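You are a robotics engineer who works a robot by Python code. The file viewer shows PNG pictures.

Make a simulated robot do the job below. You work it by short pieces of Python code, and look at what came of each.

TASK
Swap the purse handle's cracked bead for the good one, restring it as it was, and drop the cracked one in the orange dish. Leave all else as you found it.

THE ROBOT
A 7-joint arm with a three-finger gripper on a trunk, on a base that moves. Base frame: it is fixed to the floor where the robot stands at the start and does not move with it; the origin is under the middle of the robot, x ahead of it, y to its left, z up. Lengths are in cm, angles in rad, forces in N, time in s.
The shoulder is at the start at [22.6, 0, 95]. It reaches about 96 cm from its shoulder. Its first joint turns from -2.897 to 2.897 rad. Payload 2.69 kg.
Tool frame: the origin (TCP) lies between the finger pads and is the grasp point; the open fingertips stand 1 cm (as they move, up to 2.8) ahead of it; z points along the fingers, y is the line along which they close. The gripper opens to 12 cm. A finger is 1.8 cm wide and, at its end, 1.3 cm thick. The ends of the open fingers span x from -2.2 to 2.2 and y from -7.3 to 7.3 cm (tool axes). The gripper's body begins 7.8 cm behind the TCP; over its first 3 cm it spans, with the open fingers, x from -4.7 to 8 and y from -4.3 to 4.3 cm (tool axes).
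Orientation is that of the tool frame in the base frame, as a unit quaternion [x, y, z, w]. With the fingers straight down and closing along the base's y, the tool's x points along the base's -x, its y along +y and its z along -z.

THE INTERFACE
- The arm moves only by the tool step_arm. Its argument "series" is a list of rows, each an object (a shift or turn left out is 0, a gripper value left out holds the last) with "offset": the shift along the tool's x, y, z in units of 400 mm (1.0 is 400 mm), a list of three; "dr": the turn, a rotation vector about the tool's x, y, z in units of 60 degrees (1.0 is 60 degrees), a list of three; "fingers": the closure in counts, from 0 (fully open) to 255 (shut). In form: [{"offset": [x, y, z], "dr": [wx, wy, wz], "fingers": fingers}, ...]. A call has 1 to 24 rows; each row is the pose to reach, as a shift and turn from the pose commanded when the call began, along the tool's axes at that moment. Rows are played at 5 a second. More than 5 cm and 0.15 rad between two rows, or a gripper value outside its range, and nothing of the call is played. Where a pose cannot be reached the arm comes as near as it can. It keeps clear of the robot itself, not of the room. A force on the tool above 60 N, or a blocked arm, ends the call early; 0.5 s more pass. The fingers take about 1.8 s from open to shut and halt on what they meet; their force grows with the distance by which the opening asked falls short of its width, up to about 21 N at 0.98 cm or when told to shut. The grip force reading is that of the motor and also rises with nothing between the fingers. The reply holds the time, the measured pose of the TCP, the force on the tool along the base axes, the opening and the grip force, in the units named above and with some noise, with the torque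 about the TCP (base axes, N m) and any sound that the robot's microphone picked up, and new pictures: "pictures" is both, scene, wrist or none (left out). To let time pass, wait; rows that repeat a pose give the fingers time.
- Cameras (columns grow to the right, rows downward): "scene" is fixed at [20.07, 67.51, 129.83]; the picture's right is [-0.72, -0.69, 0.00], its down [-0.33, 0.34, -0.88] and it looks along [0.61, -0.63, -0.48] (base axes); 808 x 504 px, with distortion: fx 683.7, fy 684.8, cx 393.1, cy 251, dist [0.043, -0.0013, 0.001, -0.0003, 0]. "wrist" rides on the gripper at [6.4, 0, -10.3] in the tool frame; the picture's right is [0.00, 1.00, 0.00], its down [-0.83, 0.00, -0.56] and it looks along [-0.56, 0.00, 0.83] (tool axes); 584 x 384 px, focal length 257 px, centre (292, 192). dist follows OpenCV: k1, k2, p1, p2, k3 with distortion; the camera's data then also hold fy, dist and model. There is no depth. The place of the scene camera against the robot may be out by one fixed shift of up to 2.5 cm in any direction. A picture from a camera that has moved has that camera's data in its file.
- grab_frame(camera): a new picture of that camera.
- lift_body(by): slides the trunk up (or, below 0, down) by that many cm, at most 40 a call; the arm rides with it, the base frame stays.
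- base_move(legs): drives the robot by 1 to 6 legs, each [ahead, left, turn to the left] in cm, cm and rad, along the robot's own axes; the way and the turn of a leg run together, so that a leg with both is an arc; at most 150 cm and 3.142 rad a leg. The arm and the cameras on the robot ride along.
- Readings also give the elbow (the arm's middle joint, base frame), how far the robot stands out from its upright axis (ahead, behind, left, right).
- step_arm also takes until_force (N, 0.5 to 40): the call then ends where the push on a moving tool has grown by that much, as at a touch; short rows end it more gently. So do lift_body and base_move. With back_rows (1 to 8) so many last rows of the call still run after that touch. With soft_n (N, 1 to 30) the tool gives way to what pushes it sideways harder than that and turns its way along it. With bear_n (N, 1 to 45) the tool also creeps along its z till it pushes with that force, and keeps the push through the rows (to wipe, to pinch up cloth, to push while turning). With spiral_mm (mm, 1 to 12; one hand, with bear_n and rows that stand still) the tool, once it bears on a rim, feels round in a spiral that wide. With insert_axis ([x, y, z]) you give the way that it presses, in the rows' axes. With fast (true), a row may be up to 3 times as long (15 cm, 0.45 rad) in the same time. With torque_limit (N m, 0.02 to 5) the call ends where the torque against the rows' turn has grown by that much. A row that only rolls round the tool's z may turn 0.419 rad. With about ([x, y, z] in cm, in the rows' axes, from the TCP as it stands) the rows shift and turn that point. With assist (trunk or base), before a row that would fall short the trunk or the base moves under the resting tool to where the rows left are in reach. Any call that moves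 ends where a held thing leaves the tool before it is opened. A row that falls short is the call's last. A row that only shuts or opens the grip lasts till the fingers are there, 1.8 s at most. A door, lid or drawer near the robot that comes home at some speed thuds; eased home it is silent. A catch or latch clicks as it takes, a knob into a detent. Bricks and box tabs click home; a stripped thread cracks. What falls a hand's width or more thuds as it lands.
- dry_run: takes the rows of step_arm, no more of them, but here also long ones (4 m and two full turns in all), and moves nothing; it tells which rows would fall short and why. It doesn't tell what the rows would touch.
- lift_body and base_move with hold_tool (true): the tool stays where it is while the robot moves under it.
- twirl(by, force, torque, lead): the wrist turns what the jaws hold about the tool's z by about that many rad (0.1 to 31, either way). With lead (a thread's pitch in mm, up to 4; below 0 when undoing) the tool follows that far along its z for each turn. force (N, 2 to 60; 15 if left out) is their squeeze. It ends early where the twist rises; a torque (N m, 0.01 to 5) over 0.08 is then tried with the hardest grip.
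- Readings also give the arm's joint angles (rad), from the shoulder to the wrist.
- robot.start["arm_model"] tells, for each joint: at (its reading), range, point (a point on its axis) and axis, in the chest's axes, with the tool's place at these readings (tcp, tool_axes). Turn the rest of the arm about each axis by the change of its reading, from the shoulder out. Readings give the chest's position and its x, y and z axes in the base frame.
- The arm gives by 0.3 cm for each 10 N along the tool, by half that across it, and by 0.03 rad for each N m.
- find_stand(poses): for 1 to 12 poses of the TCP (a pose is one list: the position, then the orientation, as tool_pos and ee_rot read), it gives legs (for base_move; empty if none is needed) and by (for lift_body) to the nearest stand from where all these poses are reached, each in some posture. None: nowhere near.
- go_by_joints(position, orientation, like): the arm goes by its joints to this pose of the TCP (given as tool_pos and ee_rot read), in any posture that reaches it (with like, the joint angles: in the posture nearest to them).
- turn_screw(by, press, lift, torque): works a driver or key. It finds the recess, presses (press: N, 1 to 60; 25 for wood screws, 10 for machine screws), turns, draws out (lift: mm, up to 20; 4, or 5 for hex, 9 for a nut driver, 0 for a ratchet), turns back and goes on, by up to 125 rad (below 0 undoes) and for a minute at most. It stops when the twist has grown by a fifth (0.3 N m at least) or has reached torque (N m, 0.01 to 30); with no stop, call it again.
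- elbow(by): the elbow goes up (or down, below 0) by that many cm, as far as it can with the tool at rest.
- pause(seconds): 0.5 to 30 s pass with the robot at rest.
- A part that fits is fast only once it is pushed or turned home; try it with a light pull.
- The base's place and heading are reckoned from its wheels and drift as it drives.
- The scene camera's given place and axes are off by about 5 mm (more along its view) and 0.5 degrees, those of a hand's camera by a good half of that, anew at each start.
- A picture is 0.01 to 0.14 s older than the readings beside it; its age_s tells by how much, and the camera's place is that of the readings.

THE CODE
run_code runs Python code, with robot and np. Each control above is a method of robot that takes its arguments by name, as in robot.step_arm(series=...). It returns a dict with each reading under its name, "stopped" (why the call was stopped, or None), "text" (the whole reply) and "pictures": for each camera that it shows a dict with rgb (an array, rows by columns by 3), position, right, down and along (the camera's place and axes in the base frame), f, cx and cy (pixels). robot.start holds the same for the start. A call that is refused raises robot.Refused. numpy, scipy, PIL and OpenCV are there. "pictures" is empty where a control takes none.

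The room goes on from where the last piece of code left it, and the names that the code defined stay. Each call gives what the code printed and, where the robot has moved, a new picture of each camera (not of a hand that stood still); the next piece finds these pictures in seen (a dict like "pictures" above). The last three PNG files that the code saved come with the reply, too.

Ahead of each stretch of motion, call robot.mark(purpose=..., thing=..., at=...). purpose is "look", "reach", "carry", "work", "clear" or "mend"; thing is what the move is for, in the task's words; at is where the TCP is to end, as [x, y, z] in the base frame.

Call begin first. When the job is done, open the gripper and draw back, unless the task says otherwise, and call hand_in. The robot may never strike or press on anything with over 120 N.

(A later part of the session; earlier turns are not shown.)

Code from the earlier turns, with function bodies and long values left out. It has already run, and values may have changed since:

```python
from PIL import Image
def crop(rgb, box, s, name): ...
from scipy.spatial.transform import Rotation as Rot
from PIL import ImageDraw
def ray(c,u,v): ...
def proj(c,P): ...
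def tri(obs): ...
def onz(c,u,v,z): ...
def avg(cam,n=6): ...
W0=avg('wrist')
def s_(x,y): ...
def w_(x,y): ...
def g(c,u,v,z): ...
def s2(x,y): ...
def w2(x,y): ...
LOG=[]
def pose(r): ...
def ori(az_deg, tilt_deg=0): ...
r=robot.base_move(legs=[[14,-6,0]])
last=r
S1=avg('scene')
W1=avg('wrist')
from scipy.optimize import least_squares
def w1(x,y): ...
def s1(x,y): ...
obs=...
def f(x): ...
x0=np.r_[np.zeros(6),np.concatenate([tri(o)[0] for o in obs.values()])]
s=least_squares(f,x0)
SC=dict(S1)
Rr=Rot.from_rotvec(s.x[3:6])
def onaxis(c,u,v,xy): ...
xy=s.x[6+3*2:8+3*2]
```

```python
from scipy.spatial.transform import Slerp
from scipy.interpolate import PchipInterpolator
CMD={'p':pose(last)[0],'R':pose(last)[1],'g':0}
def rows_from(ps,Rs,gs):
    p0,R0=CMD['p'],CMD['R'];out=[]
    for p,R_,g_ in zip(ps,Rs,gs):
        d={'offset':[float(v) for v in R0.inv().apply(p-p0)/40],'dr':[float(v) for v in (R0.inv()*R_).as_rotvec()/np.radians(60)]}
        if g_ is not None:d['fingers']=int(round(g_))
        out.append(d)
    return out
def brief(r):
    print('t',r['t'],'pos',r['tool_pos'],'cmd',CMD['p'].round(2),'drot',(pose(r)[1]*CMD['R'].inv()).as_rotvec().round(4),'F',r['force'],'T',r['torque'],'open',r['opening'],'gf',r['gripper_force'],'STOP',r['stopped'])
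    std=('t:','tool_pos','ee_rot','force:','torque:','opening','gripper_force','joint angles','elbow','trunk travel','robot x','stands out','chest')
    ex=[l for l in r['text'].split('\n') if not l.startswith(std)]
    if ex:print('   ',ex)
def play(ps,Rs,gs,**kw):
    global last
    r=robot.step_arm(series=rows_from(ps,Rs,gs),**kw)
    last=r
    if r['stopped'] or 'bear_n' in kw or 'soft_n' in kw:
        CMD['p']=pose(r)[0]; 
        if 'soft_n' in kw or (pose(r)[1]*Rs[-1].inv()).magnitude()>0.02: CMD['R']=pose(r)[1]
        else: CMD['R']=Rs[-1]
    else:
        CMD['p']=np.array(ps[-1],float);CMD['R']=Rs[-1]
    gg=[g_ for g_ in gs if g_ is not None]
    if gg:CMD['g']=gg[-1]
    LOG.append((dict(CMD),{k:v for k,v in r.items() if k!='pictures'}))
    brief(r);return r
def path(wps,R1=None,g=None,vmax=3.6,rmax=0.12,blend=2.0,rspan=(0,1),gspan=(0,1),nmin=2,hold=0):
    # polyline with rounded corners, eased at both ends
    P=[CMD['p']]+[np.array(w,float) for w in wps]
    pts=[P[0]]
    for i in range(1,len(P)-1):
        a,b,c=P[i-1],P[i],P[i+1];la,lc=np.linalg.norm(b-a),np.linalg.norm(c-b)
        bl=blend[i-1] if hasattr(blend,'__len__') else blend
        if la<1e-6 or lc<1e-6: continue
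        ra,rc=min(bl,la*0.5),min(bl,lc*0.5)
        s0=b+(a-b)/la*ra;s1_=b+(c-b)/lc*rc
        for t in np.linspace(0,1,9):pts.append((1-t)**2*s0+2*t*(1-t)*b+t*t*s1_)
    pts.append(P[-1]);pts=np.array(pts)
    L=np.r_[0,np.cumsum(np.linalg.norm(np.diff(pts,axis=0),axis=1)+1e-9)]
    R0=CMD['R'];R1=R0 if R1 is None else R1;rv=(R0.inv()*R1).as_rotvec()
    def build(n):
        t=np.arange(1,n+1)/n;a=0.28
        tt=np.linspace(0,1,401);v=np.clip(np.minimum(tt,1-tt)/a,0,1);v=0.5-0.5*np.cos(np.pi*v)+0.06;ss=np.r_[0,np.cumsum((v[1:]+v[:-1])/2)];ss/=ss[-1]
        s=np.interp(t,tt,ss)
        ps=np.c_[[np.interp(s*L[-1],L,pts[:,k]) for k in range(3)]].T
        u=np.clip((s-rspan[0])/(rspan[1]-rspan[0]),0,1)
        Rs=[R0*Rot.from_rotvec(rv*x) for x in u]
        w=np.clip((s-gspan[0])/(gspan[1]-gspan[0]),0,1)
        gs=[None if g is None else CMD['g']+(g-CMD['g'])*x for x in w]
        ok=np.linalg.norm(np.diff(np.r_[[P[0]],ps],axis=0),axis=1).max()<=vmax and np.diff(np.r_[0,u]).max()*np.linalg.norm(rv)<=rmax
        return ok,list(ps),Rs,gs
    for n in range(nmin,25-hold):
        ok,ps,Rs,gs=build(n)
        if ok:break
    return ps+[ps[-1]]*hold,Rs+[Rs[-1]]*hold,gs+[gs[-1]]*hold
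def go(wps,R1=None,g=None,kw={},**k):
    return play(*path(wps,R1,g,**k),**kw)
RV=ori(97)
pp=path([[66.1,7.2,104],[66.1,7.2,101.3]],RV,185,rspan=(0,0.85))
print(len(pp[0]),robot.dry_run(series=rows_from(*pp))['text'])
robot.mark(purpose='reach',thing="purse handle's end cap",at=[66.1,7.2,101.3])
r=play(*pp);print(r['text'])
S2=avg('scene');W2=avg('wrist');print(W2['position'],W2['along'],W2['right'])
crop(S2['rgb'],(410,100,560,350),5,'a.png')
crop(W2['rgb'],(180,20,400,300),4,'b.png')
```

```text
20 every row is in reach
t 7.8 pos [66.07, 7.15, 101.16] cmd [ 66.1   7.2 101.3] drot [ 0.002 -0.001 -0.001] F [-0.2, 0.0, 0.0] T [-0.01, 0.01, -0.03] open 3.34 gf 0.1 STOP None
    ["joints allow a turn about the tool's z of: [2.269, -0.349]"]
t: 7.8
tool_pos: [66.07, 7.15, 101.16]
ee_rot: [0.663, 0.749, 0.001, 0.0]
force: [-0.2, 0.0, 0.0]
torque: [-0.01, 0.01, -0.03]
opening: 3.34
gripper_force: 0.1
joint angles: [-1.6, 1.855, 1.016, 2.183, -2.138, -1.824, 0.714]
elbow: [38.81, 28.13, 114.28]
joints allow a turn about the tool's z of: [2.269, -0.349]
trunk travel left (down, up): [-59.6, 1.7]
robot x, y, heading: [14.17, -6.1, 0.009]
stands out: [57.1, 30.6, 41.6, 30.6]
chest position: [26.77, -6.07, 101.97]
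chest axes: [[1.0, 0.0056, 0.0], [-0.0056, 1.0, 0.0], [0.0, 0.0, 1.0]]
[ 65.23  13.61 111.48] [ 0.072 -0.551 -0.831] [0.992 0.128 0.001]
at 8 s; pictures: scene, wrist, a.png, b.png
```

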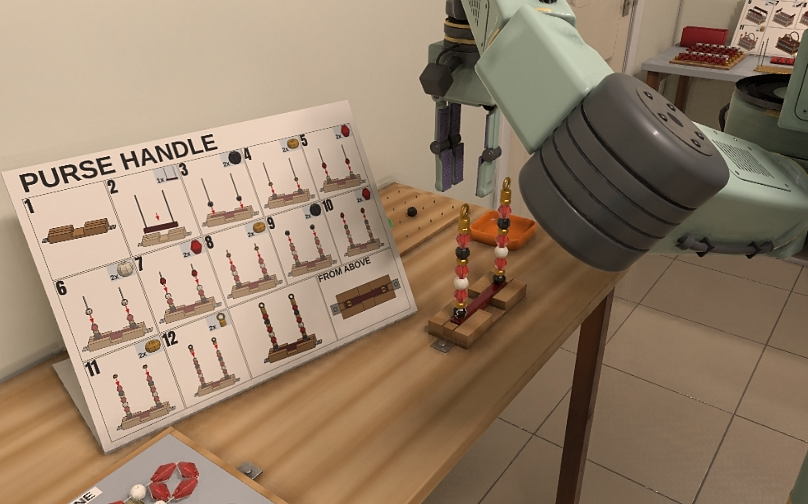

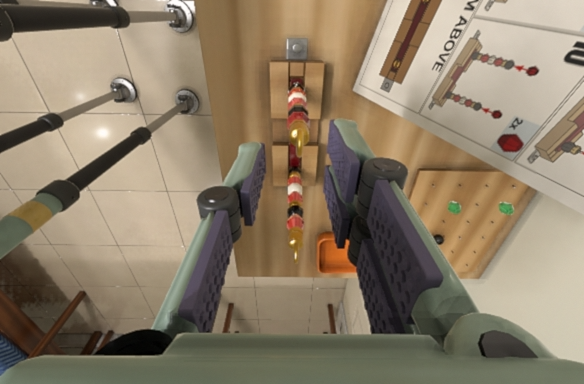

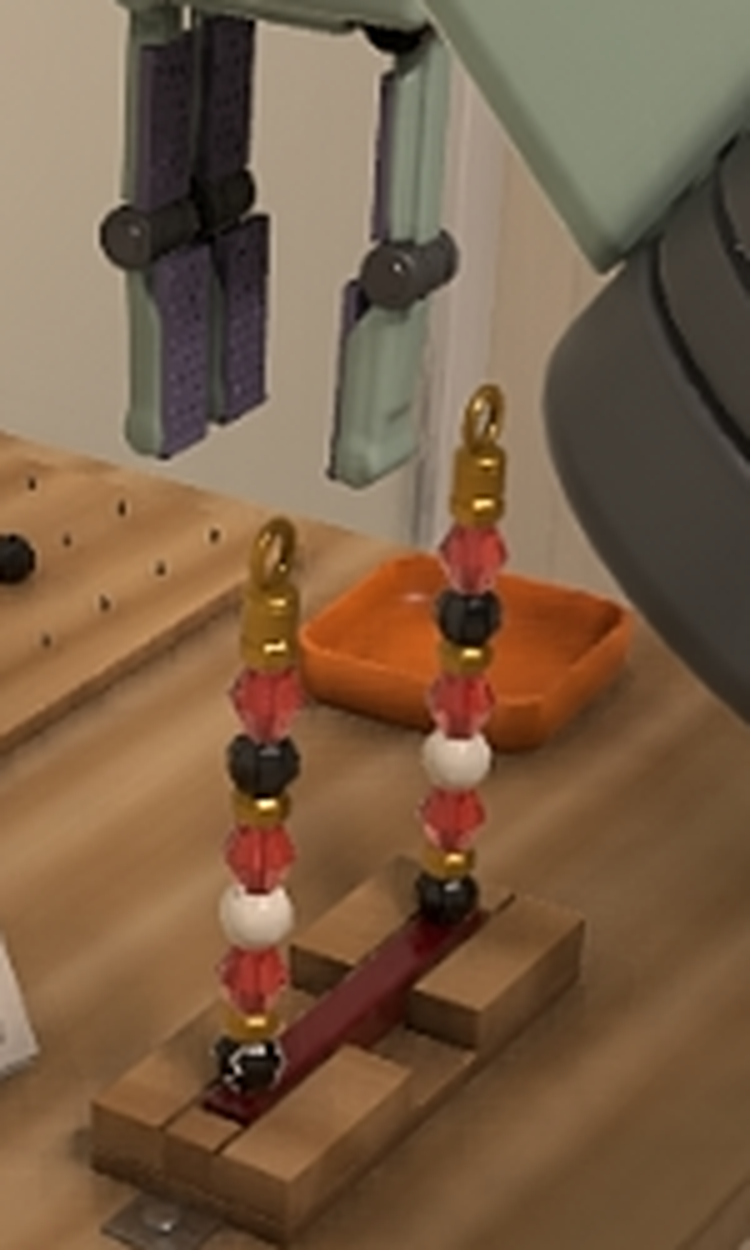

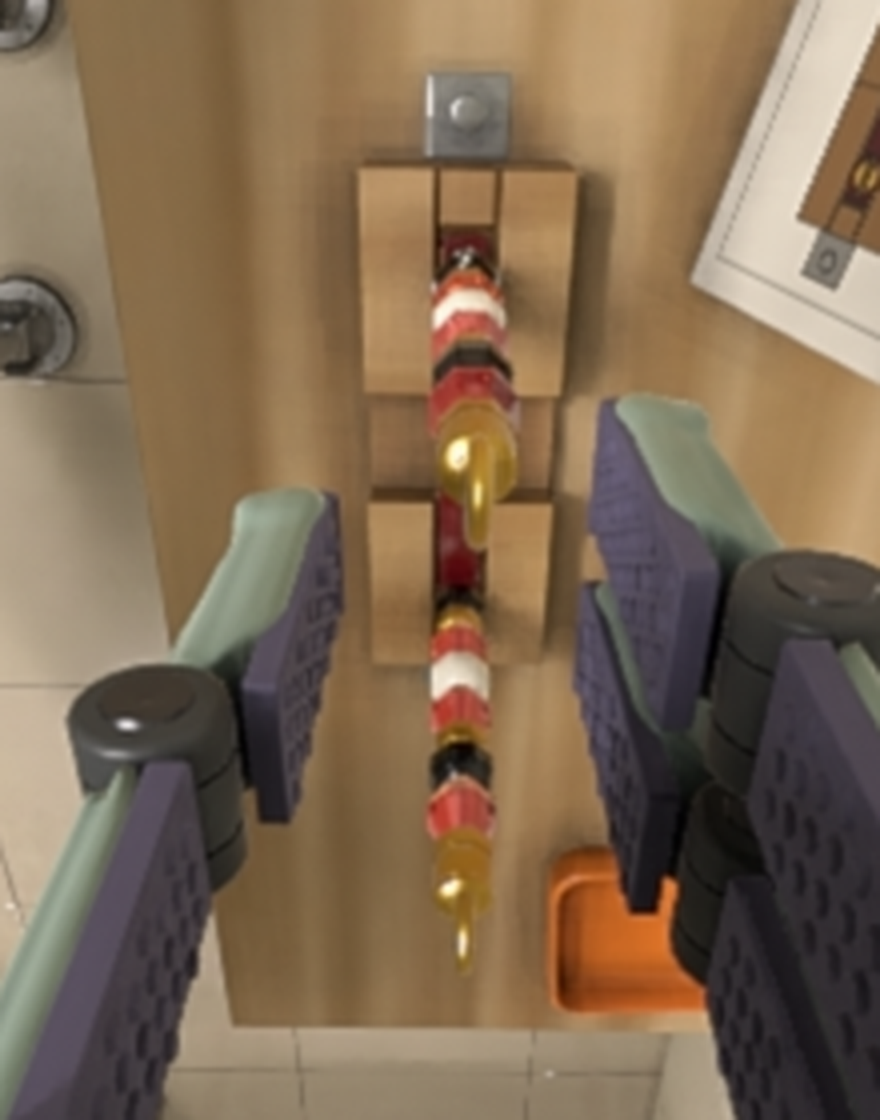

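```python
def zoom(c,box,s,name,marks=(),grid=10,gamma=1.0):
    rgb=c['rgb']
    if gamma!=1: rgb=(255*(rgb/255.)**gamma).astype(np.uint8)
    im=Image.fromarray(rgb).crop(box); im=im.resize((int(im.width*s),int(im.height*s)),Image.BICUBIC)
    d=ImageDraw.Draw(im)
    if grid:
        for u in range((box[0]//grid+1)*grid,box[2],grid):
            x=(u+.5-box[0])*s; d.line([x,0,x,8],fill=(0,0,255)); d.text((x+2,8),str(u),fill=(0,0,255))
        for v in range((box[1]//grid+1)*grid,box[3],grid):
            y=(v+.5-box[1])*s; d.line([0,y,8,y],fill=(0,0,255)); d.text((10,y-5),str(v),fill=(0,0,255))
    for m in marks:
        m=np.atleast_2d(m); xy=[((u+.5-box[0])*s,(v+.5-box[1])*s) for u,v in m]
        if len(xy)==1:
            x,y=xy[0]; d.line([x-5,y,x+5,y],fill=(0,255,255)); d.line([x,y-5,x,y+5],fill=(0,255,255))
        else: d.line(xy,fill=(0,255,255))
    if name: im.save(name)
    return im
def padlines(c,p,R_,op,tip):
    out=[]
    for x0,x1,y in [(-.9,.9,-op/2),(.4,2.2,op/2),(-2.2,-.4,op/2)]:
        out.append(proj(c,p+R_.apply([[x0,y,tip-4],[x0,y,tip],[x1,y,tip],[x1,y,tip-4]])))
    return out
zoom(W2,(230,105,370,255),8,'a.png',padlines(W2,CMD['p'],CMD['R'],3.34,2.75),gamma=0.7)
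S2c=dict(SC);S2c['rgb']=S2['rgb']
zoom(S2c,(425,135,520,255),9,'b.png',padlines(S2c,CMD['p'],CMD['R'],3.34,2.75),gamma=0.7)
zoom(W1,(80,120,520,300),3.4,'c.png',padlines(W1,*pose(LOG and last and robot.start) if False else (np.array([60.59,11.72,111.12]),Rot.from_quat([-0.003,1,0,0])),11.98,1.0),grid=20,gamma=0.7)
```

```text
at 8 s; pictures: a.png, b.png, c.png
```

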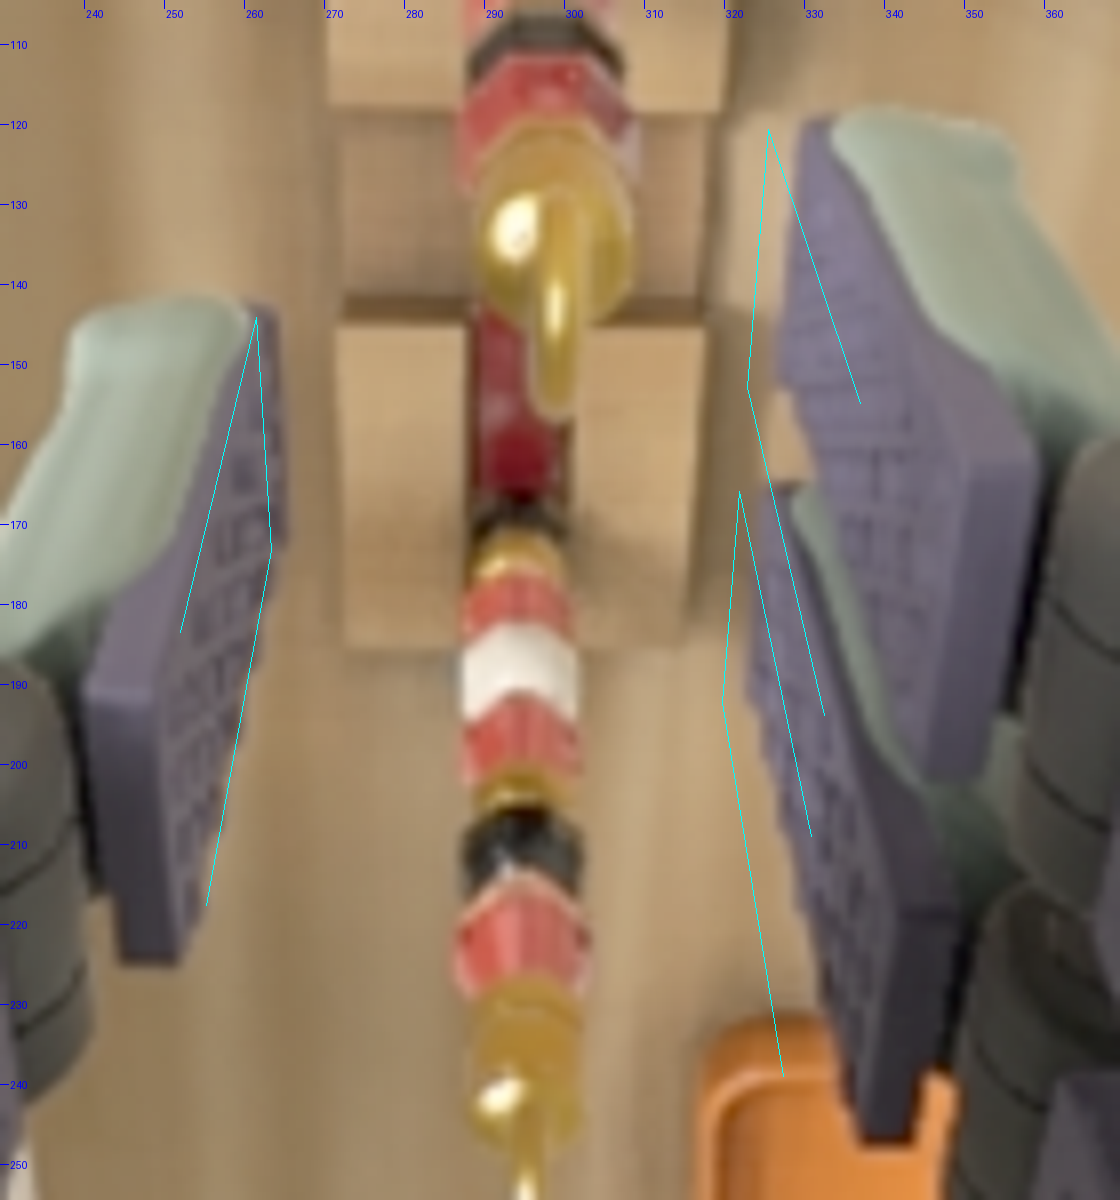

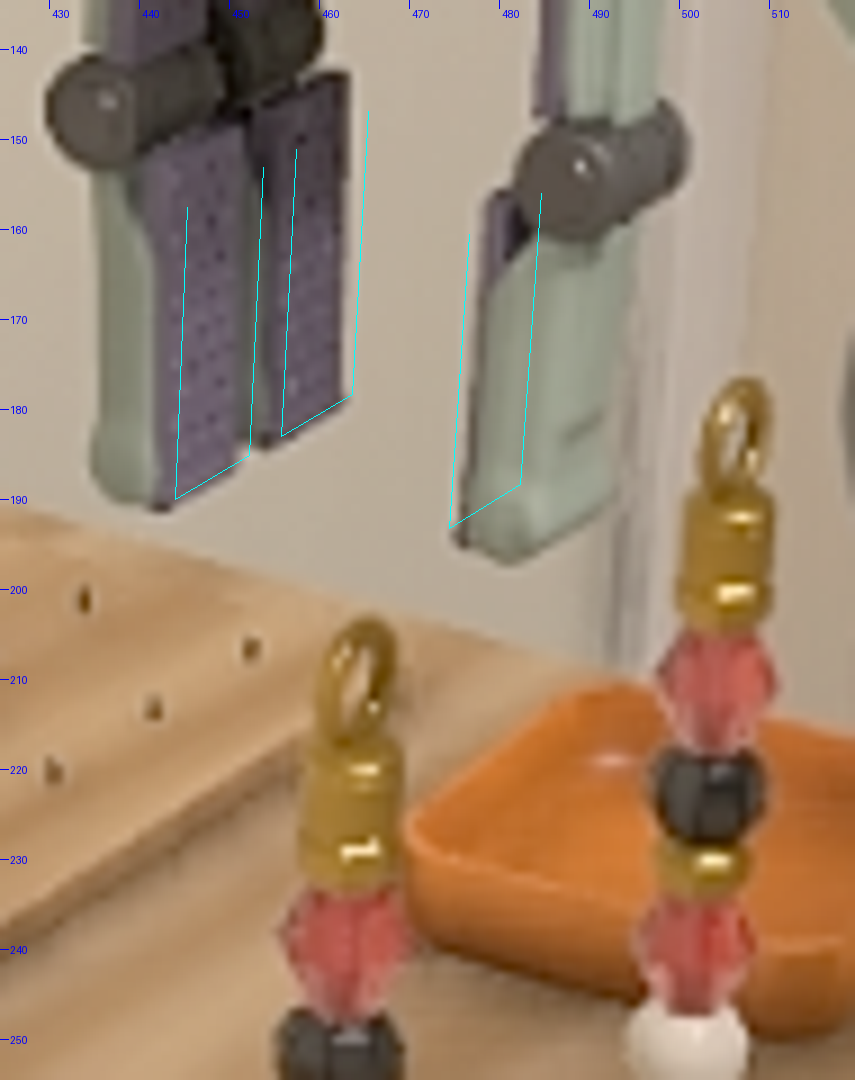

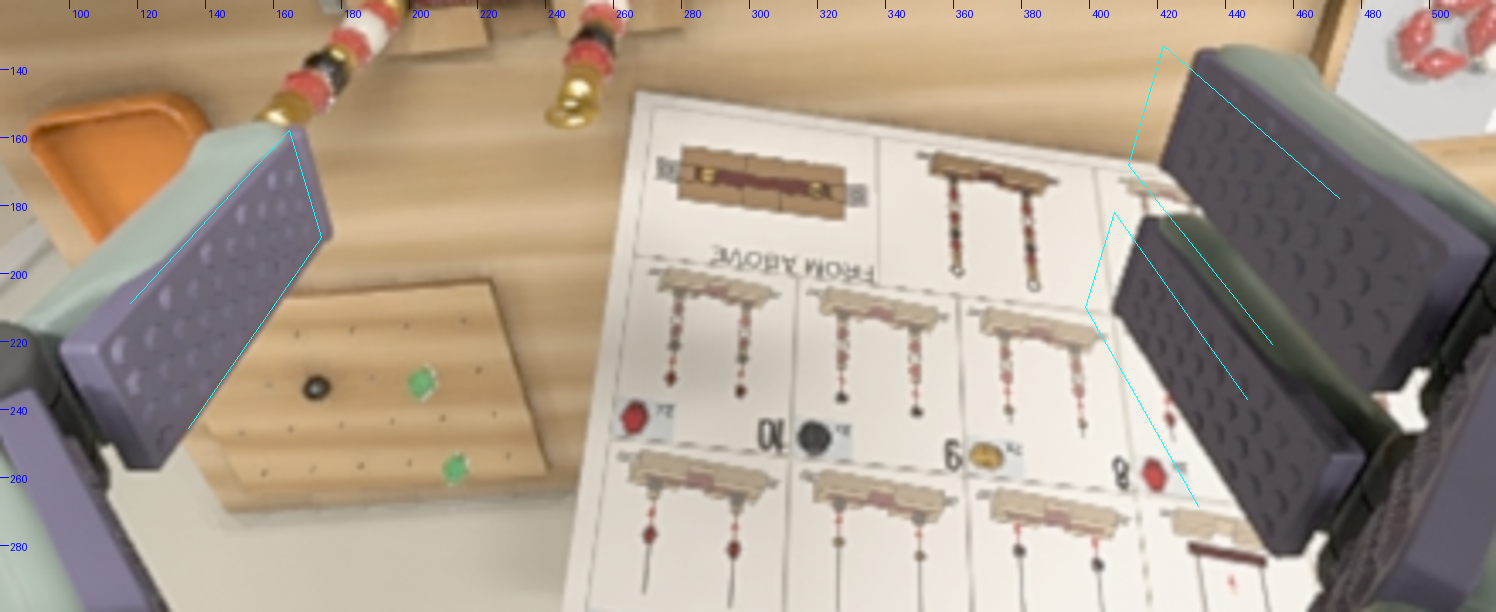

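```python
zoom(W2,(260,30,340,195),7,'a.png',gamma=0.8)
zoom(W1,(165,80,305,165),8,'b.png',gamma=0.8)
zoom(S1,(420,265,535,360),9,'c.png',gamma=0.8)
```

```text
at 8 s; pictures: a.png, b.png, c.png
```

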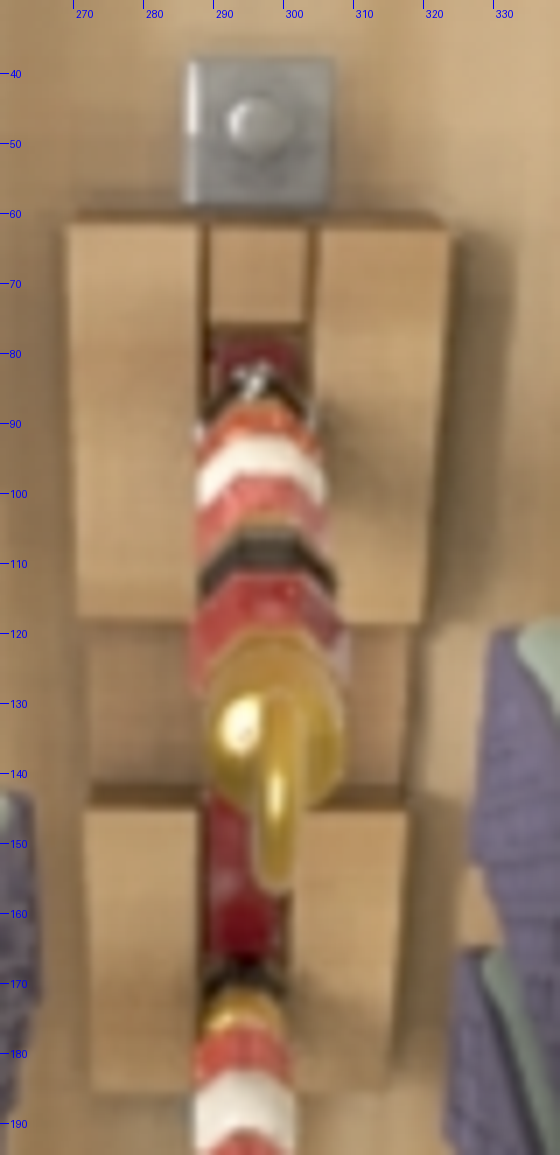

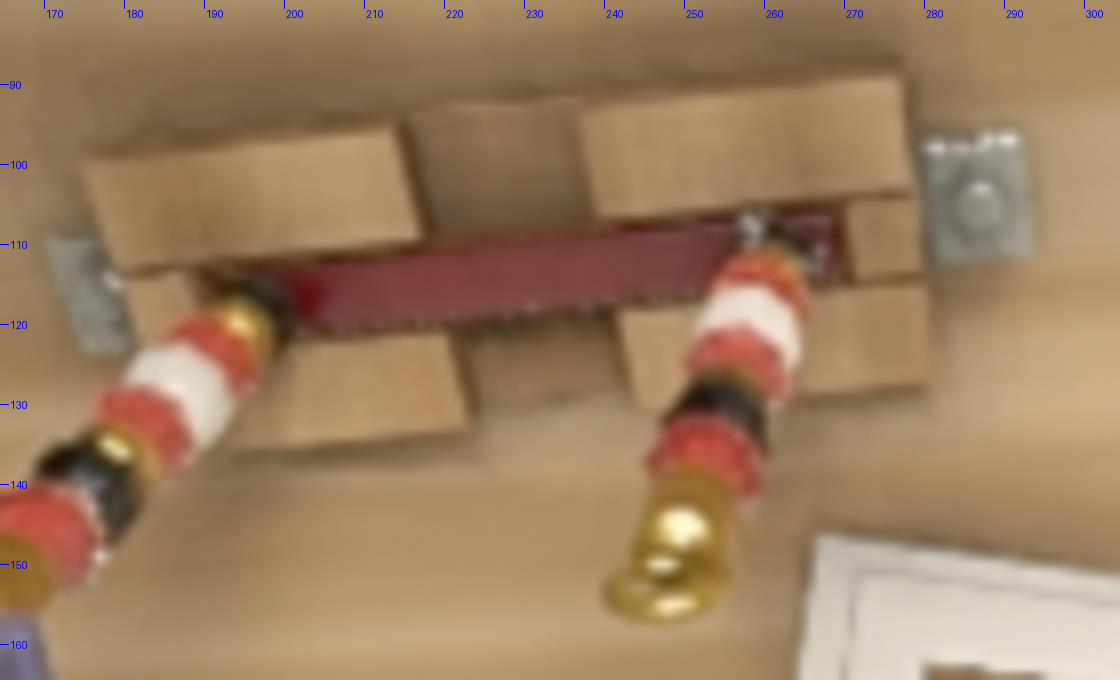

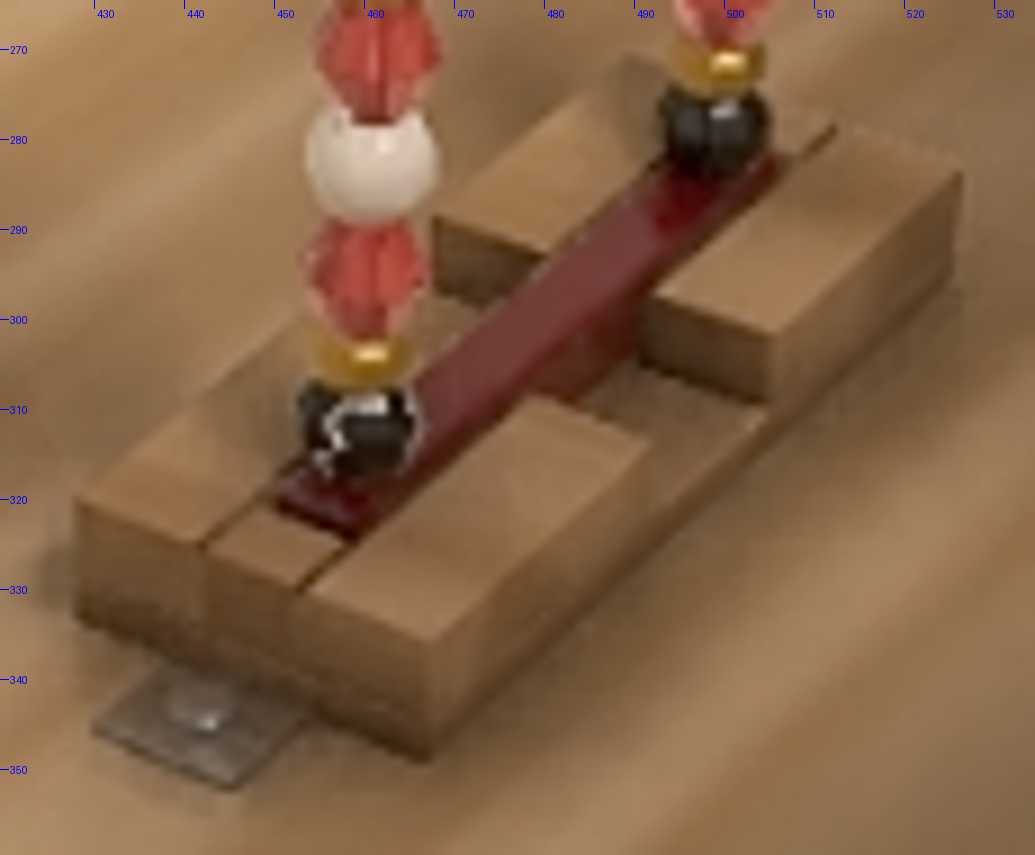

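```python
zoom(W2,(405,160,545,290),8,'a.png',gamma=0.8)
zoom(W1,(135,195,250,275),9,'b.png',gamma=0.8)
zoom(S1,(378,175,470,260),11,'c.png',gamma=0.8)
```

```text
at 8 s; pictures: a.png, b.png, c.png
```

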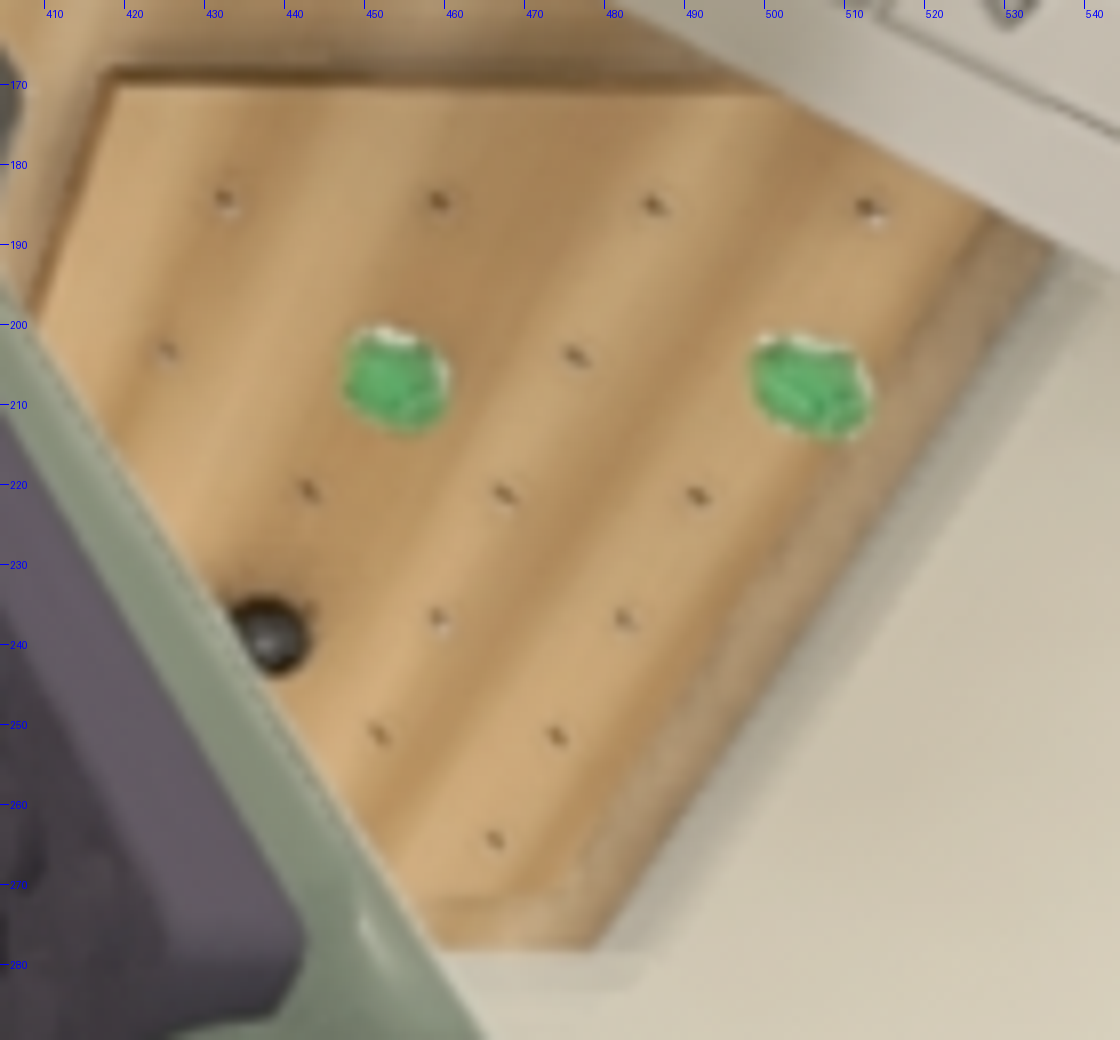

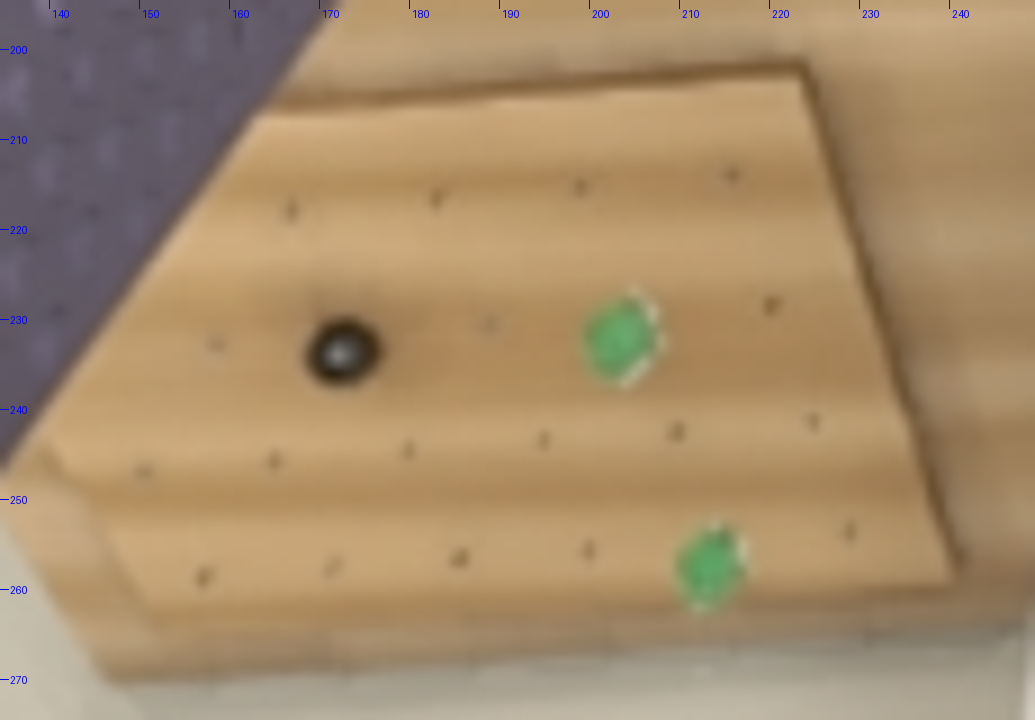

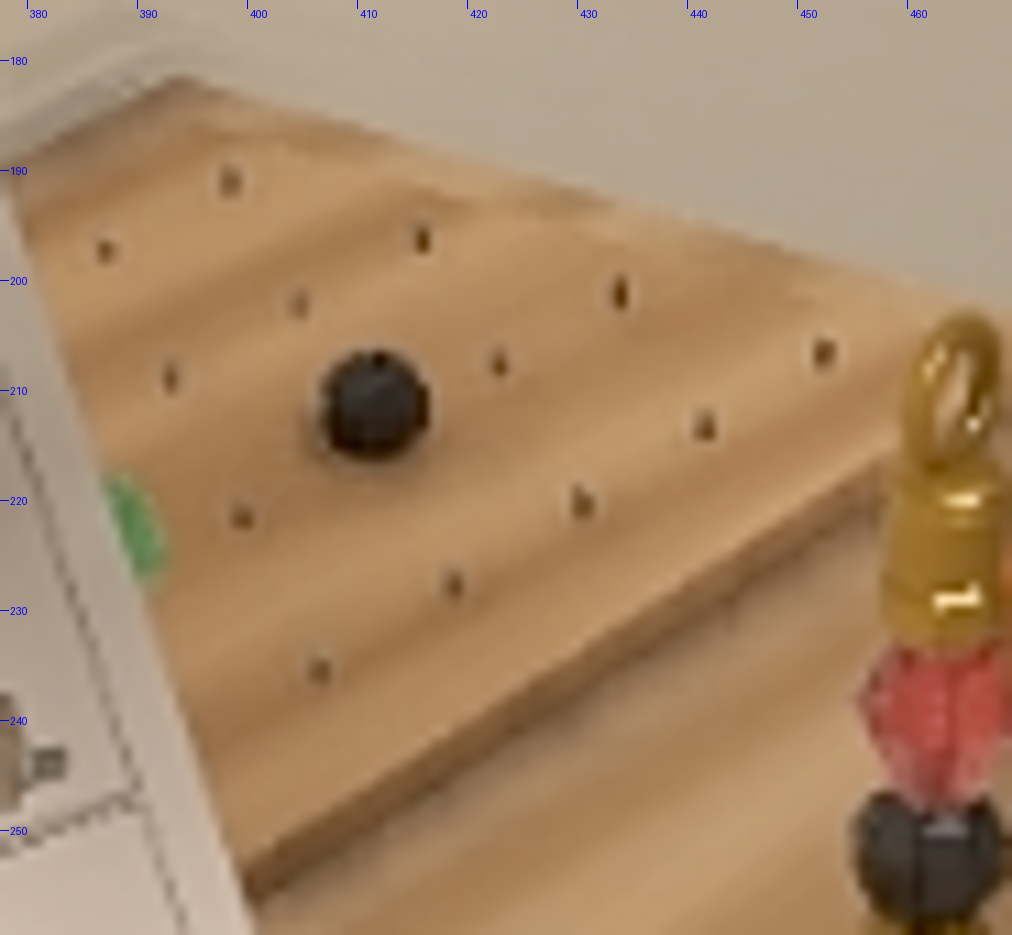

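```python
def U(box,s): return lambda x,y:(box[0]+x/s-.5,box[1]+y/s-.5)
VIEWS={'W1':dict(c=W1,p=np.array([60.59,11.72,111.12]),R=Rot.from_quat([-0.003,1,0,0])),'W2':dict(c=W2,p=CMD['p'].copy(),R=CMD['R'])}
def camR(c): return Rot.from_matrix(np.c_[c['right'],c['down'],c['along']])
for k,v in list(VIEWS.items())+[('W0',dict(c=W0,p=np.array([46.55,17.68,104.14]),R=Rot.from_quat([0,1,0,0])))]:
    print(k,v['R'].inv().apply(v['c']['position']-v['p']),(v['R'].inv()*camR(v['c'])).as_matrix().T.round(4).tolist())
OB=[]  # (view, name, u, v, sigma)
def add(view,box,s,d,sig=0.4):
    for k,xy in d.items(): OB.append((view,k,*U(box,s)(*xy),sig))
add('W2',(260,30),7,dict(A=(67,226),B=(452,230),C=(78,617),D=(424,624),E=(87,807),F=(409,811),G=(92,1092),screw=(260,125)))
add('W1',(165,80),8,dict(A=(900,77),B=(926,385),C=(578,112),E=(396,124),F=(469,424),G=(82,160),screw=(980,205)))
add('S',(420,265),9,dict(A=(430,641),B=(74,497),C=(648,441),E=(775,334),F=(434,216),G=(962,172),screw=(199,708)))
add('W2',(405,160),8,{(0,0):(225,200),(1,0):(440,202),(2,0):(654,206),(3,0):(869,209),(0,1):(168,350),(2,1):(576,357),(1,2):(309,490),(2,2):(505,494),(3,2):(697,497),(2,3):(439,618),(3,3):(624,620),(2,4):(379,734),(3,4):(557,736),(3,5):(495,839),'good':(268,637)})
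add('W1',(135,195),9,{(0,0):(732,175),(0,1):(581,187),(0,2):(436,199),(0,3):(291,211),(1,0):(771,305),(1,2):(488,325),(1,4):(217,345),(2,0):(813,421),(2,1):(677,432),(2,2):(544,440),(2,3):(408,450),(2,4):(275,461),(2,5):(144,471),(3,0):(850,532),(3,2):(589,550),(3,3):(460,558),(3,4):(333,567),(3,5):(205,577),'good':(344,352)})
add('S',(378,175),11,{(0,1):(320,671),(0,2):(454,585),(0,3):(582,503),(0,4):(705,427),(0,5):(824,353),(1,2):(243,518),(1,4):(499,365),(1,5):(620,293),(2,3):(170,378),(2,4):(299,304),(2,5):(422,239),(3,4):(106,251),(3,5):(230,182),'good':(375,405)})
add('W2',(260,30),7,dict(ring=(278,790),captop=(275,745)),0.8)
add('W1',(165,80),8,dict(ring=(664,592)),0.8)
add('S',(425,135),9,dict(ring=(357,680),captop=(355,752)),0.5)
add('S',(420,265),9,dict(white=(372,160)),0.4)
add('W2',(260,30),7,dict(white=(262,492)),0.8)
add('W1',(165,80),8,dict(white=(748,335)),0.8)
FB=[] # (camera view, pose view, fingerstate, x, side, u,v)
for (x,sd),xy in {(.9,-1):(277,307),(-.9,-1):(288,548),(2.2,1):(800,120),(.4,1):(776,386),(-.4,1):(761,485),(-2.2,1):(745,700)}.items(): FB.append(('W2','W2',1,x,sd,*U((230,105),8)(*xy)))
for (x,sd),xy in {(.9,-1):(303,127),(-.9,-1):(333,237),(2.2,1):(1197,50),(.4,1):(1160,169),(-.4,1):(1145,217),(-2.2,1):(1112,311)}.items(): FB.append(('W1','W1',0,x,sd,*U((80,120),3.4)(*xy)))
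for (x,sd),xy in {(2.2,1):(168,509),(-.4,1):(272,447),(-2.2,1):(343,403),(.9,-1):(454,543)}.items(): FB.append(('S','W2',1,x,sd,*U((425,135),9)(*xy)))
M0p=np.array([6.41,0.03,-10.18]); M0R=VIEWS['W2']['R'].inv()*camR(W2)
def mkcam(base,p,R_):
    c={k:v for k,v in base.items()};m=R_.as_matrix();c['position']=p;c['right'],c['down'],c['along']=m[:,0],m[:,1],m[:,2];return c
def BA(verbose=True):
    global CAL,PTS
    names=sorted({o[1] for o in OB if not isinstance(o[1],tuple)});vs=list(VIEWS)
    def unpack(x):
        d={'Mp':M0p+x[:3],'MR':M0R*Rot.from_rotvec(x[3:6]),'S':mkcam(S1,S1['position']+x[6:9],Rot.from_rotvec(x[9:12])*camR(S1)),'grid':x[12:18],'fing':x[18:22]}
        d['poses']={};d['cams']={'S':d['S']}
        for i,k in enumerate(vs):
            e=x[22+6*i:28+6*i];p=VIEWS[k]['p']+e[:3];R_=Rot.from_rotvec(e[3:])*VIEWS[k]['R']
            d['poses'][k]=(p,R_);d['cams'][k]=mkcam(W2,p+R_.apply(d['Mp']),R_*d['MR'])
        o=22+6*len(vs);d['pts']={n:x[o+3*i:o+3*i+3] for i,n in enumerate(names)};return d
    def pinp(g,ij):
        a=g[3];return np.array([g[0]+ij[0]*g[4]*np.cos(a)+ij[1]*g[5]*np.sin(a),g[1]+ij[0]*g[4]*np.sin(a)-ij[1]*g[5]*np.cos(a),g[2]])
    def f(x):
        d=unpack(x);res=[]
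        for v,n,u,w,sg in OB:
            P=pinp(d['grid'],n) if isinstance(n,tuple) else d['pts'][n]
            res+=list((proj(d['cams'][v],P)-[u,w])/sg)
        for v,pv,st,xx,sd,u,w in FB:
            p,R_=d['poses'][pv];h,t=d['fing'][2*st:2*st+2]
            res+=list((proj(d['cams'][v],p+R_.apply([xx,sd*h,t]))-[u,w])/0.7)
        pr=[x[:3]/0.3,x[3:6]/0.006,x[6:9]/1.5,x[9:12]/0.01,(d['fing']-[6,1.0,1.67,2.77])/[.2,.08,.1,.06]]
        for i in range(len(vs)): pr+=[x[22+6*i:25+6*i]/0.05,x[25+6*i:28+6*i]/0.002]
        zs=np.array([d['pts'][n][2] for n in 'ABCDEFG']);pr.append((zs-zs.mean())/0.03)
        return np.r_[res,np.concatenate(pr)]
    x0=np.r_[np.zeros(6),1.1,-.4,.6,0,0,0,88.3,-3.9,78.8,.12,4.1,3.5,6,1,1.67,2.77,np.zeros(6*len(vs)),np.concatenate([PTS.get(n,[66,5,82]) for n in names])]
    s=least_squares(f,x0,loss='soft_l1',f_scale=2);d=unpack(s.x);CAL=d;PTS.update(d['pts']);CAL['pin']=lambda i,j:pinp(d['grid'],(i,j))
    if verbose:
        cov=np.linalg.pinv(s.jac.T@s.jac);sd=np.sqrt(np.diag(cov))
        print('rms',np.sqrt(np.mean(s.fun**2)),'max',np.abs(s.fun).max())
        print('mount',d['Mp'],s.x[3:6],sd[:6]);print('scene',s.x[6:12]);print('grid',d['grid'],sd[12:18]);print('fing',d['fing'],sd[18:22])
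        for i,k in enumerate(vs):print(k,s.x[22+6*i:28+6*i])
        o=22+6*len(vs)
        for i,n in enumerate(names):print(n,d['pts'][n],sd[o+3*i:o+3*i+3])
    return s
PTS={'good':[93.4,-13.8,79.4],'ring':[66.2,7.2,95.6],'captop':[66.2,7.2,94.7]}
s=BA()
```

```text
W1 [  6.42    0.089 -10.18 ] [[0.0046, 1.0, -0.0005], [-0.8318, 0.0036, -0.5551], [-0.5551, 0.003, 0.8318]]
W2 [  6.468  -0.082 -10.18 ] [[0.0057, 1.0, -0.0014], [-0.831, 0.004, -0.5562], [-0.5562, 0.0044, 0.831]]
W0 [  6.4    0.03 -10.18] [[0.0064, 1.0, -0.002], [-0.8307, 0.0042, -0.5567], [-0.5567, 0.0052, 0.8307]]
rms 0.4800724444457474 max 2.794708240195405
mount [  6.412  -0.255 -10.01 ] [-0.004  0.002 -0.006] [0.051 0.039 0.093 0.002 0.003 0.002]
scene [ 1.011 -0.894  0.203 -0.    -0.007 -0.004]
grid [88.393 -3.942 79.126  0.117  3.992  3.491] [0.223 0.179 0.286 0.004 0.033 0.03 ]
fing [6.048 0.985 1.682 2.772] [0.044 0.055 0.019 0.05 ]
W1 [-0.004  0.034  0.006  0.    -0.     0.001]
W2 [ 0.003 -0.033 -0.007 -0.    -0.    -0.   ]
A [63.121  9.291 80.13 ] [0.068 0.073 0.201]
B [69.084  9.971 80.126] [0.081 0.076 0.201]
C [63.857  3.178 80.137] [0.072 0.092 0.201]
D [69.824  3.838 80.128] [0.088 0.098 0.202]
E [64.225 -0.384 80.135] [0.077 0.11  0.202]
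F [70.169  0.301 80.121] [0.09  0.11  0.202]
G [64.945 -6.532 80.121] [0.083 0.146 0.202]
captop [66.396  6.9   94.502] [0.073 0.089 0.131]
good [ 93.555 -13.848  79.768] [0.303 0.291 0.315]
ring [66.429  6.867 95.546] [0.068 0.078 0.123]
screw [65.935 10.877 78.436] [0.075 0.075 0.222]
white [66.342  6.961 85.557] [0.086 0.097 0.176]
at 8 s; pictures: none, as the robot has not moved
```

```python
MGp=np.array([6.38,-0.01,-10.28]); MGR=Rot.from_quat([0,1,0,0]).inv()*camR(W0)
def toolpose(c):
    R_=camR(c)*MGR.inv(); return c['position']-R_.apply(MGp),R_
for k in VIEWS:
    VIEWS[k]['p'],VIEWS[k]['R']=toolpose(VIEWS[k]['c']); print(k,VIEWS[k]['p'],VIEWS[k]['R'].as_quat().round(4))
print('cmd',CMD['p'],CMD['R'].as_quat().round(4))
M0p=MGp.copy();M0R=MGR
s=BA()
def wcal(c):
    p,R_=toolpose(c); k=mkcam(c,p+R_.apply(CAL['Mp']),R_*CAL['MR']); k['tp']=p;k['tR']=R_; return k
def scal(c):
    k=dict(CAL['S']);k['rgb']=c['rgb'];return k
def circ(c,C,r,n=33):
    a=np.linspace(0,2*np.pi,n);return proj(c,np.array(C)+r*np.c_[np.cos(a),np.sin(a),0*a])
def sph(c,C,r):
    C=np.array(C,float);d=C-c['position'];d/=np.linalg.norm(d);e1=np.cross(d,[0,0.01,1]);e1/=np.linalg.norm(e1);e2=np.cross(d,e1)
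    a=np.linspace(0,2*np.pi,33);return proj(c,C+r*(np.outer(np.cos(a),e1)+np.outer(np.sin(a),e2)))
px,py=(PTS['white'][:2]+PTS['captop'][:2])/2
H=dict(b=1.64,g=0.8,r=2.0,w=1.7);seq=['b1','g1','r1','w','r2','g2','b2','r3','g3']
zc={};z=PTS['white'][2]-0.85-2-.8-1.64
for n in seq: zc[n]=z+H[n[0]]/2;z+=H[n[0]]
print(zc,z)
def stack(c):
    m=[]
    for n in seq:
        C=[px,py,zc[n]]
        if n[0]=='b':m.append(sph(c,C,.85))
        if n[0]=='w':m.append(sph(c,C,.9))
        if n[0]=='r':m+=[circ(c,C,.87)]
        if n[0]=='g':m+=[circ(c,C,.65)]
    return m+[circ(c,[px,py,z],.6),circ(c,[px,py,PTS['captop'][2]],.6)]
c=scal(S2)
a=zoom(c,(440,198,485,322),10,None,stack(c),gamma=.7);b=zoom(c,(440,198,485,322),10,None,gamma=.7)
def hcat(ims,name):
    im=Image.new('RGB',(sum(i.width for i in ims),max(i.height for i in ims)));x=0
    for i in ims:im.paste(i,(x,0));x+=i.width
    im.save(name)
c=wcal(W2);d=zoom(c,(275,70,320,165),12,None,stack(c)[-4:],gamma=.8)
hcat([a,b,d],'a.png')
```

```text
W1 [ 60.53   11.791 111.008] [-0.002  1.    -0.001 -0.001]
W2 [ 66.007   7.283 101.197] [ 0.663  0.749 -0.    -0.   ]
cmd [ 66.1   7.2 101.3] [0.663 0.749 0.    0.   ]
rms 0.490025711130651 max 2.8253875570419495
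mount [ 6.418 -0.265 -9.987] [-0.005  0.001 -0.005] [0.051 0.039 0.094 0.002 0.003 0.002]
scene [ 1.039 -0.876  0.045 -0.001 -0.007 -0.005]
grid [88.274 -3.894 79.039  0.117  3.987  3.49 ] [0.223 0.181 0.287 0.004 0.033 0.03 ]
fing [6.041 0.986 1.68  2.767] [0.044 0.055 0.019 0.05 ]
W1 [-0.007  0.044  0.007  0.001 -0.001  0.001]
W2 [ 0.006 -0.043 -0.007 -0.     0.    -0.001]
A [63.032  9.351 80.06 ] [0.069 0.074 0.201]
B [68.986 10.026 80.055] [0.081 0.077 0.201]
C [63.764  3.245 80.067] [0.073 0.093 0.202]
D [69.722  3.901 80.058] [0.088 0.099 0.203]
E [64.129 -0.313 80.064] [0.077 0.111 0.202]
F [70.066  0.367 80.05 ] [0.089 0.111 0.202]
G [64.845 -6.456 80.051] [0.083 0.148 0.202]
captop [66.302  6.972 94.411] [0.073 0.09  0.131]
good [ 93.427 -13.796  79.682] [0.303 0.293 0.315]
ring [66.337  6.94  95.454] [0.068 0.079 0.123]
screw [65.843 10.932 78.365] [0.075 0.076 0.222]
white [66.249  7.025 85.478] [0.086 0.098 0.176]
{'b1': np.float64(81.00798478659037), 'g1': np.float64(82.22798478659038), 'r1': np.float64(83.62798478659037), 'w': np.float64(85.47798478659037), 'r2': np.float64(87.32798478659038), 'g2': np.float64(88.72798478659038), 'b2': np.float64(89.94798478659037), 'r3': np.float64(91.76798478659038), 'g3': np.float64(93.16798478659038)} 93.56798478659037
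at 8 s; pictures: a.png
```

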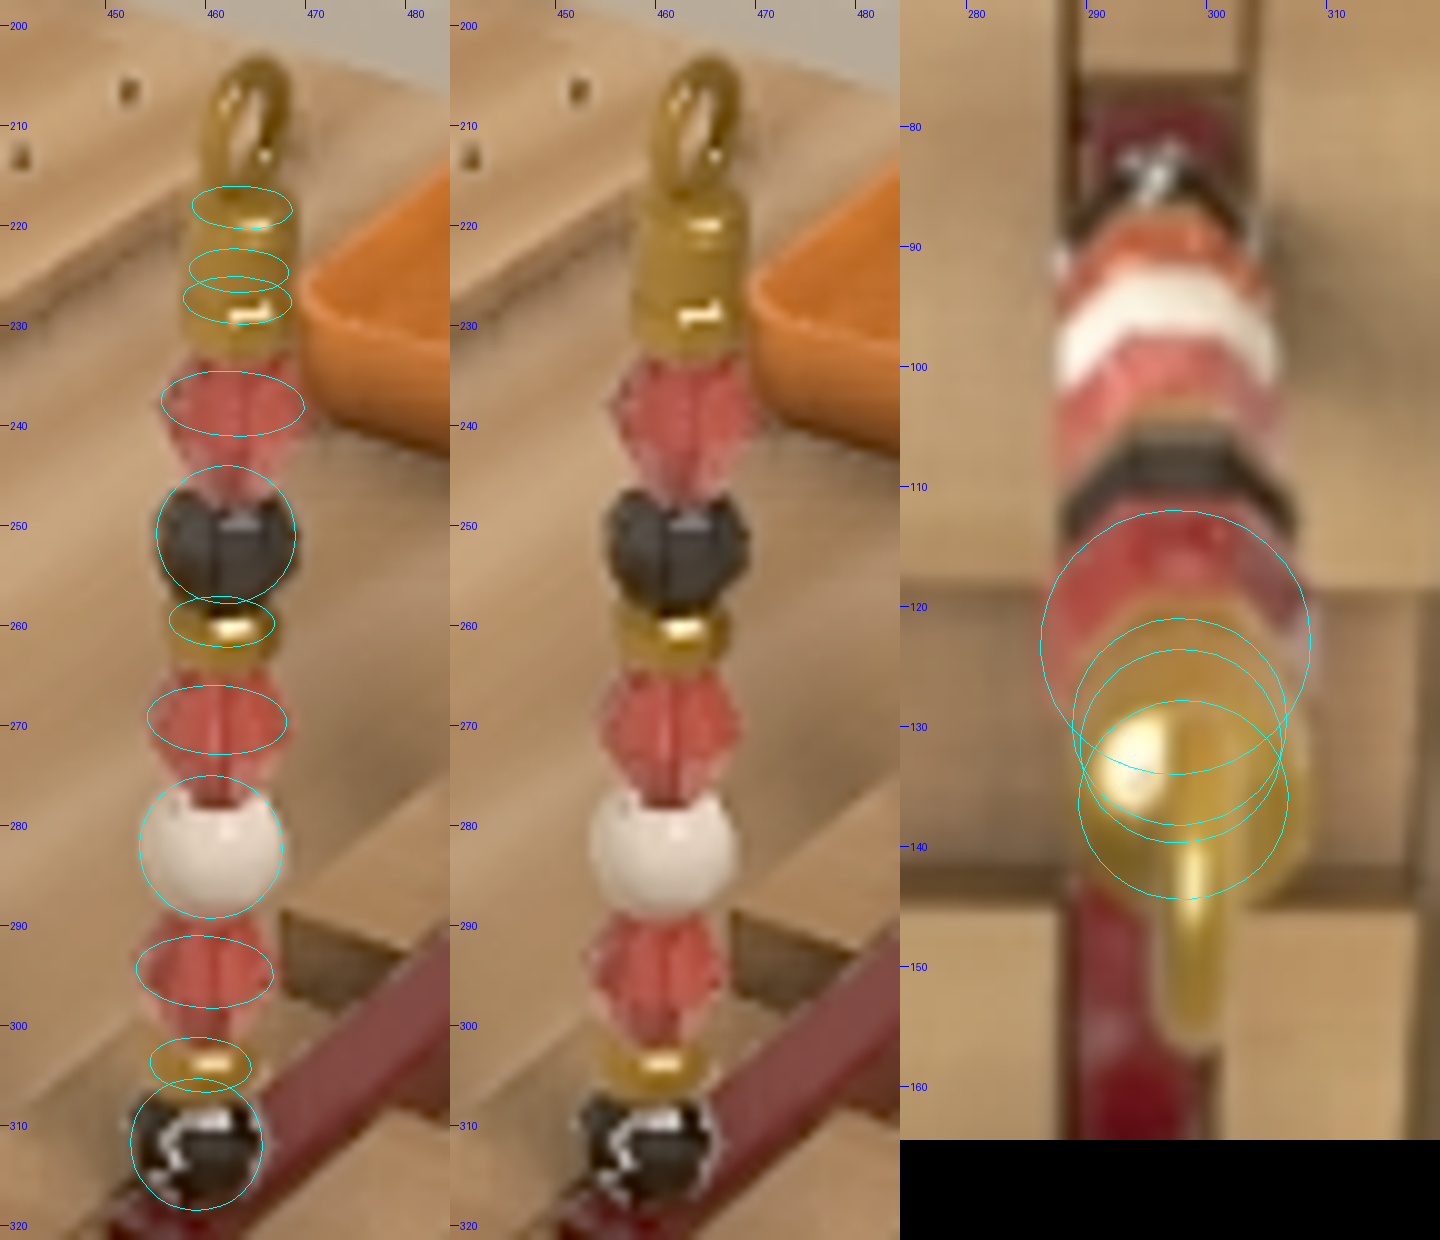

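```python
CMD['p']=toolpose(W2)[0].copy()
TIP=2.77
POST=np.array([66.29,6.98])
ey=RV.apply([0,1,0]);ex=RV.apply([1,0,0])
def cnt(op): return int(round(255*(1-(op-0.04)/11.96)))
def look(n=4,scene=True):
    global Wc,Sc
    Wc=wcal(avg('wrist',n))
    if scene: Sc=scal(avg('scene',n))
    print('tool(cam)',Wc['tp'],'minus cmd',Wc['tp']-CMD['p'],'rot',(Wc['tR']*CMD['R'].inv()).as_rotvec().round(4))
tgt=np.r_[POST,93.5+TIP]-0.07*ey
robot.mark(purpose='reach',thing="purse handle's end cap",at=list(tgt))
r=go([np.r_[tgt[:2],99.5],tgt],g=cnt(2.3),vmax=1.6,kw=dict(until_force=4))
look()
def pl(c,op=None): return padlines(c,Wc['tp'],Wc['tR'],last['opening'] if op is None else op,TIP)
a=zoom(Wc,(255,110,340,230),8,None,pl(Wc)+[circ(Wc,np.r_[POST,94.42],.63)],gamma=.8)
b=zoom(Sc,(435,180,500,270),10,None,pl(Sc),gamma=.7)
hcat([a,b],'a.png')
```

```text
t 10.2 pos [66.49, 7.1, 96.28] cmd [66.22  6.97 96.27] drot [-0.002  0.001 -0.001] F [1.1, 0.2, 0.2] T [-0.03, 0.01, 0.01] open 2.31 gf 0.1 STOP None
    ["joints allow a turn about the tool's z of: [2.443, -0.698]"]
tool(cam) [66.344  7.038 96.261] minus cmd [ 0.124  0.066 -0.009] rot [-0.002  0.002 -0.   ]
at 10 s; pictures: scene, wrist, a.png
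```

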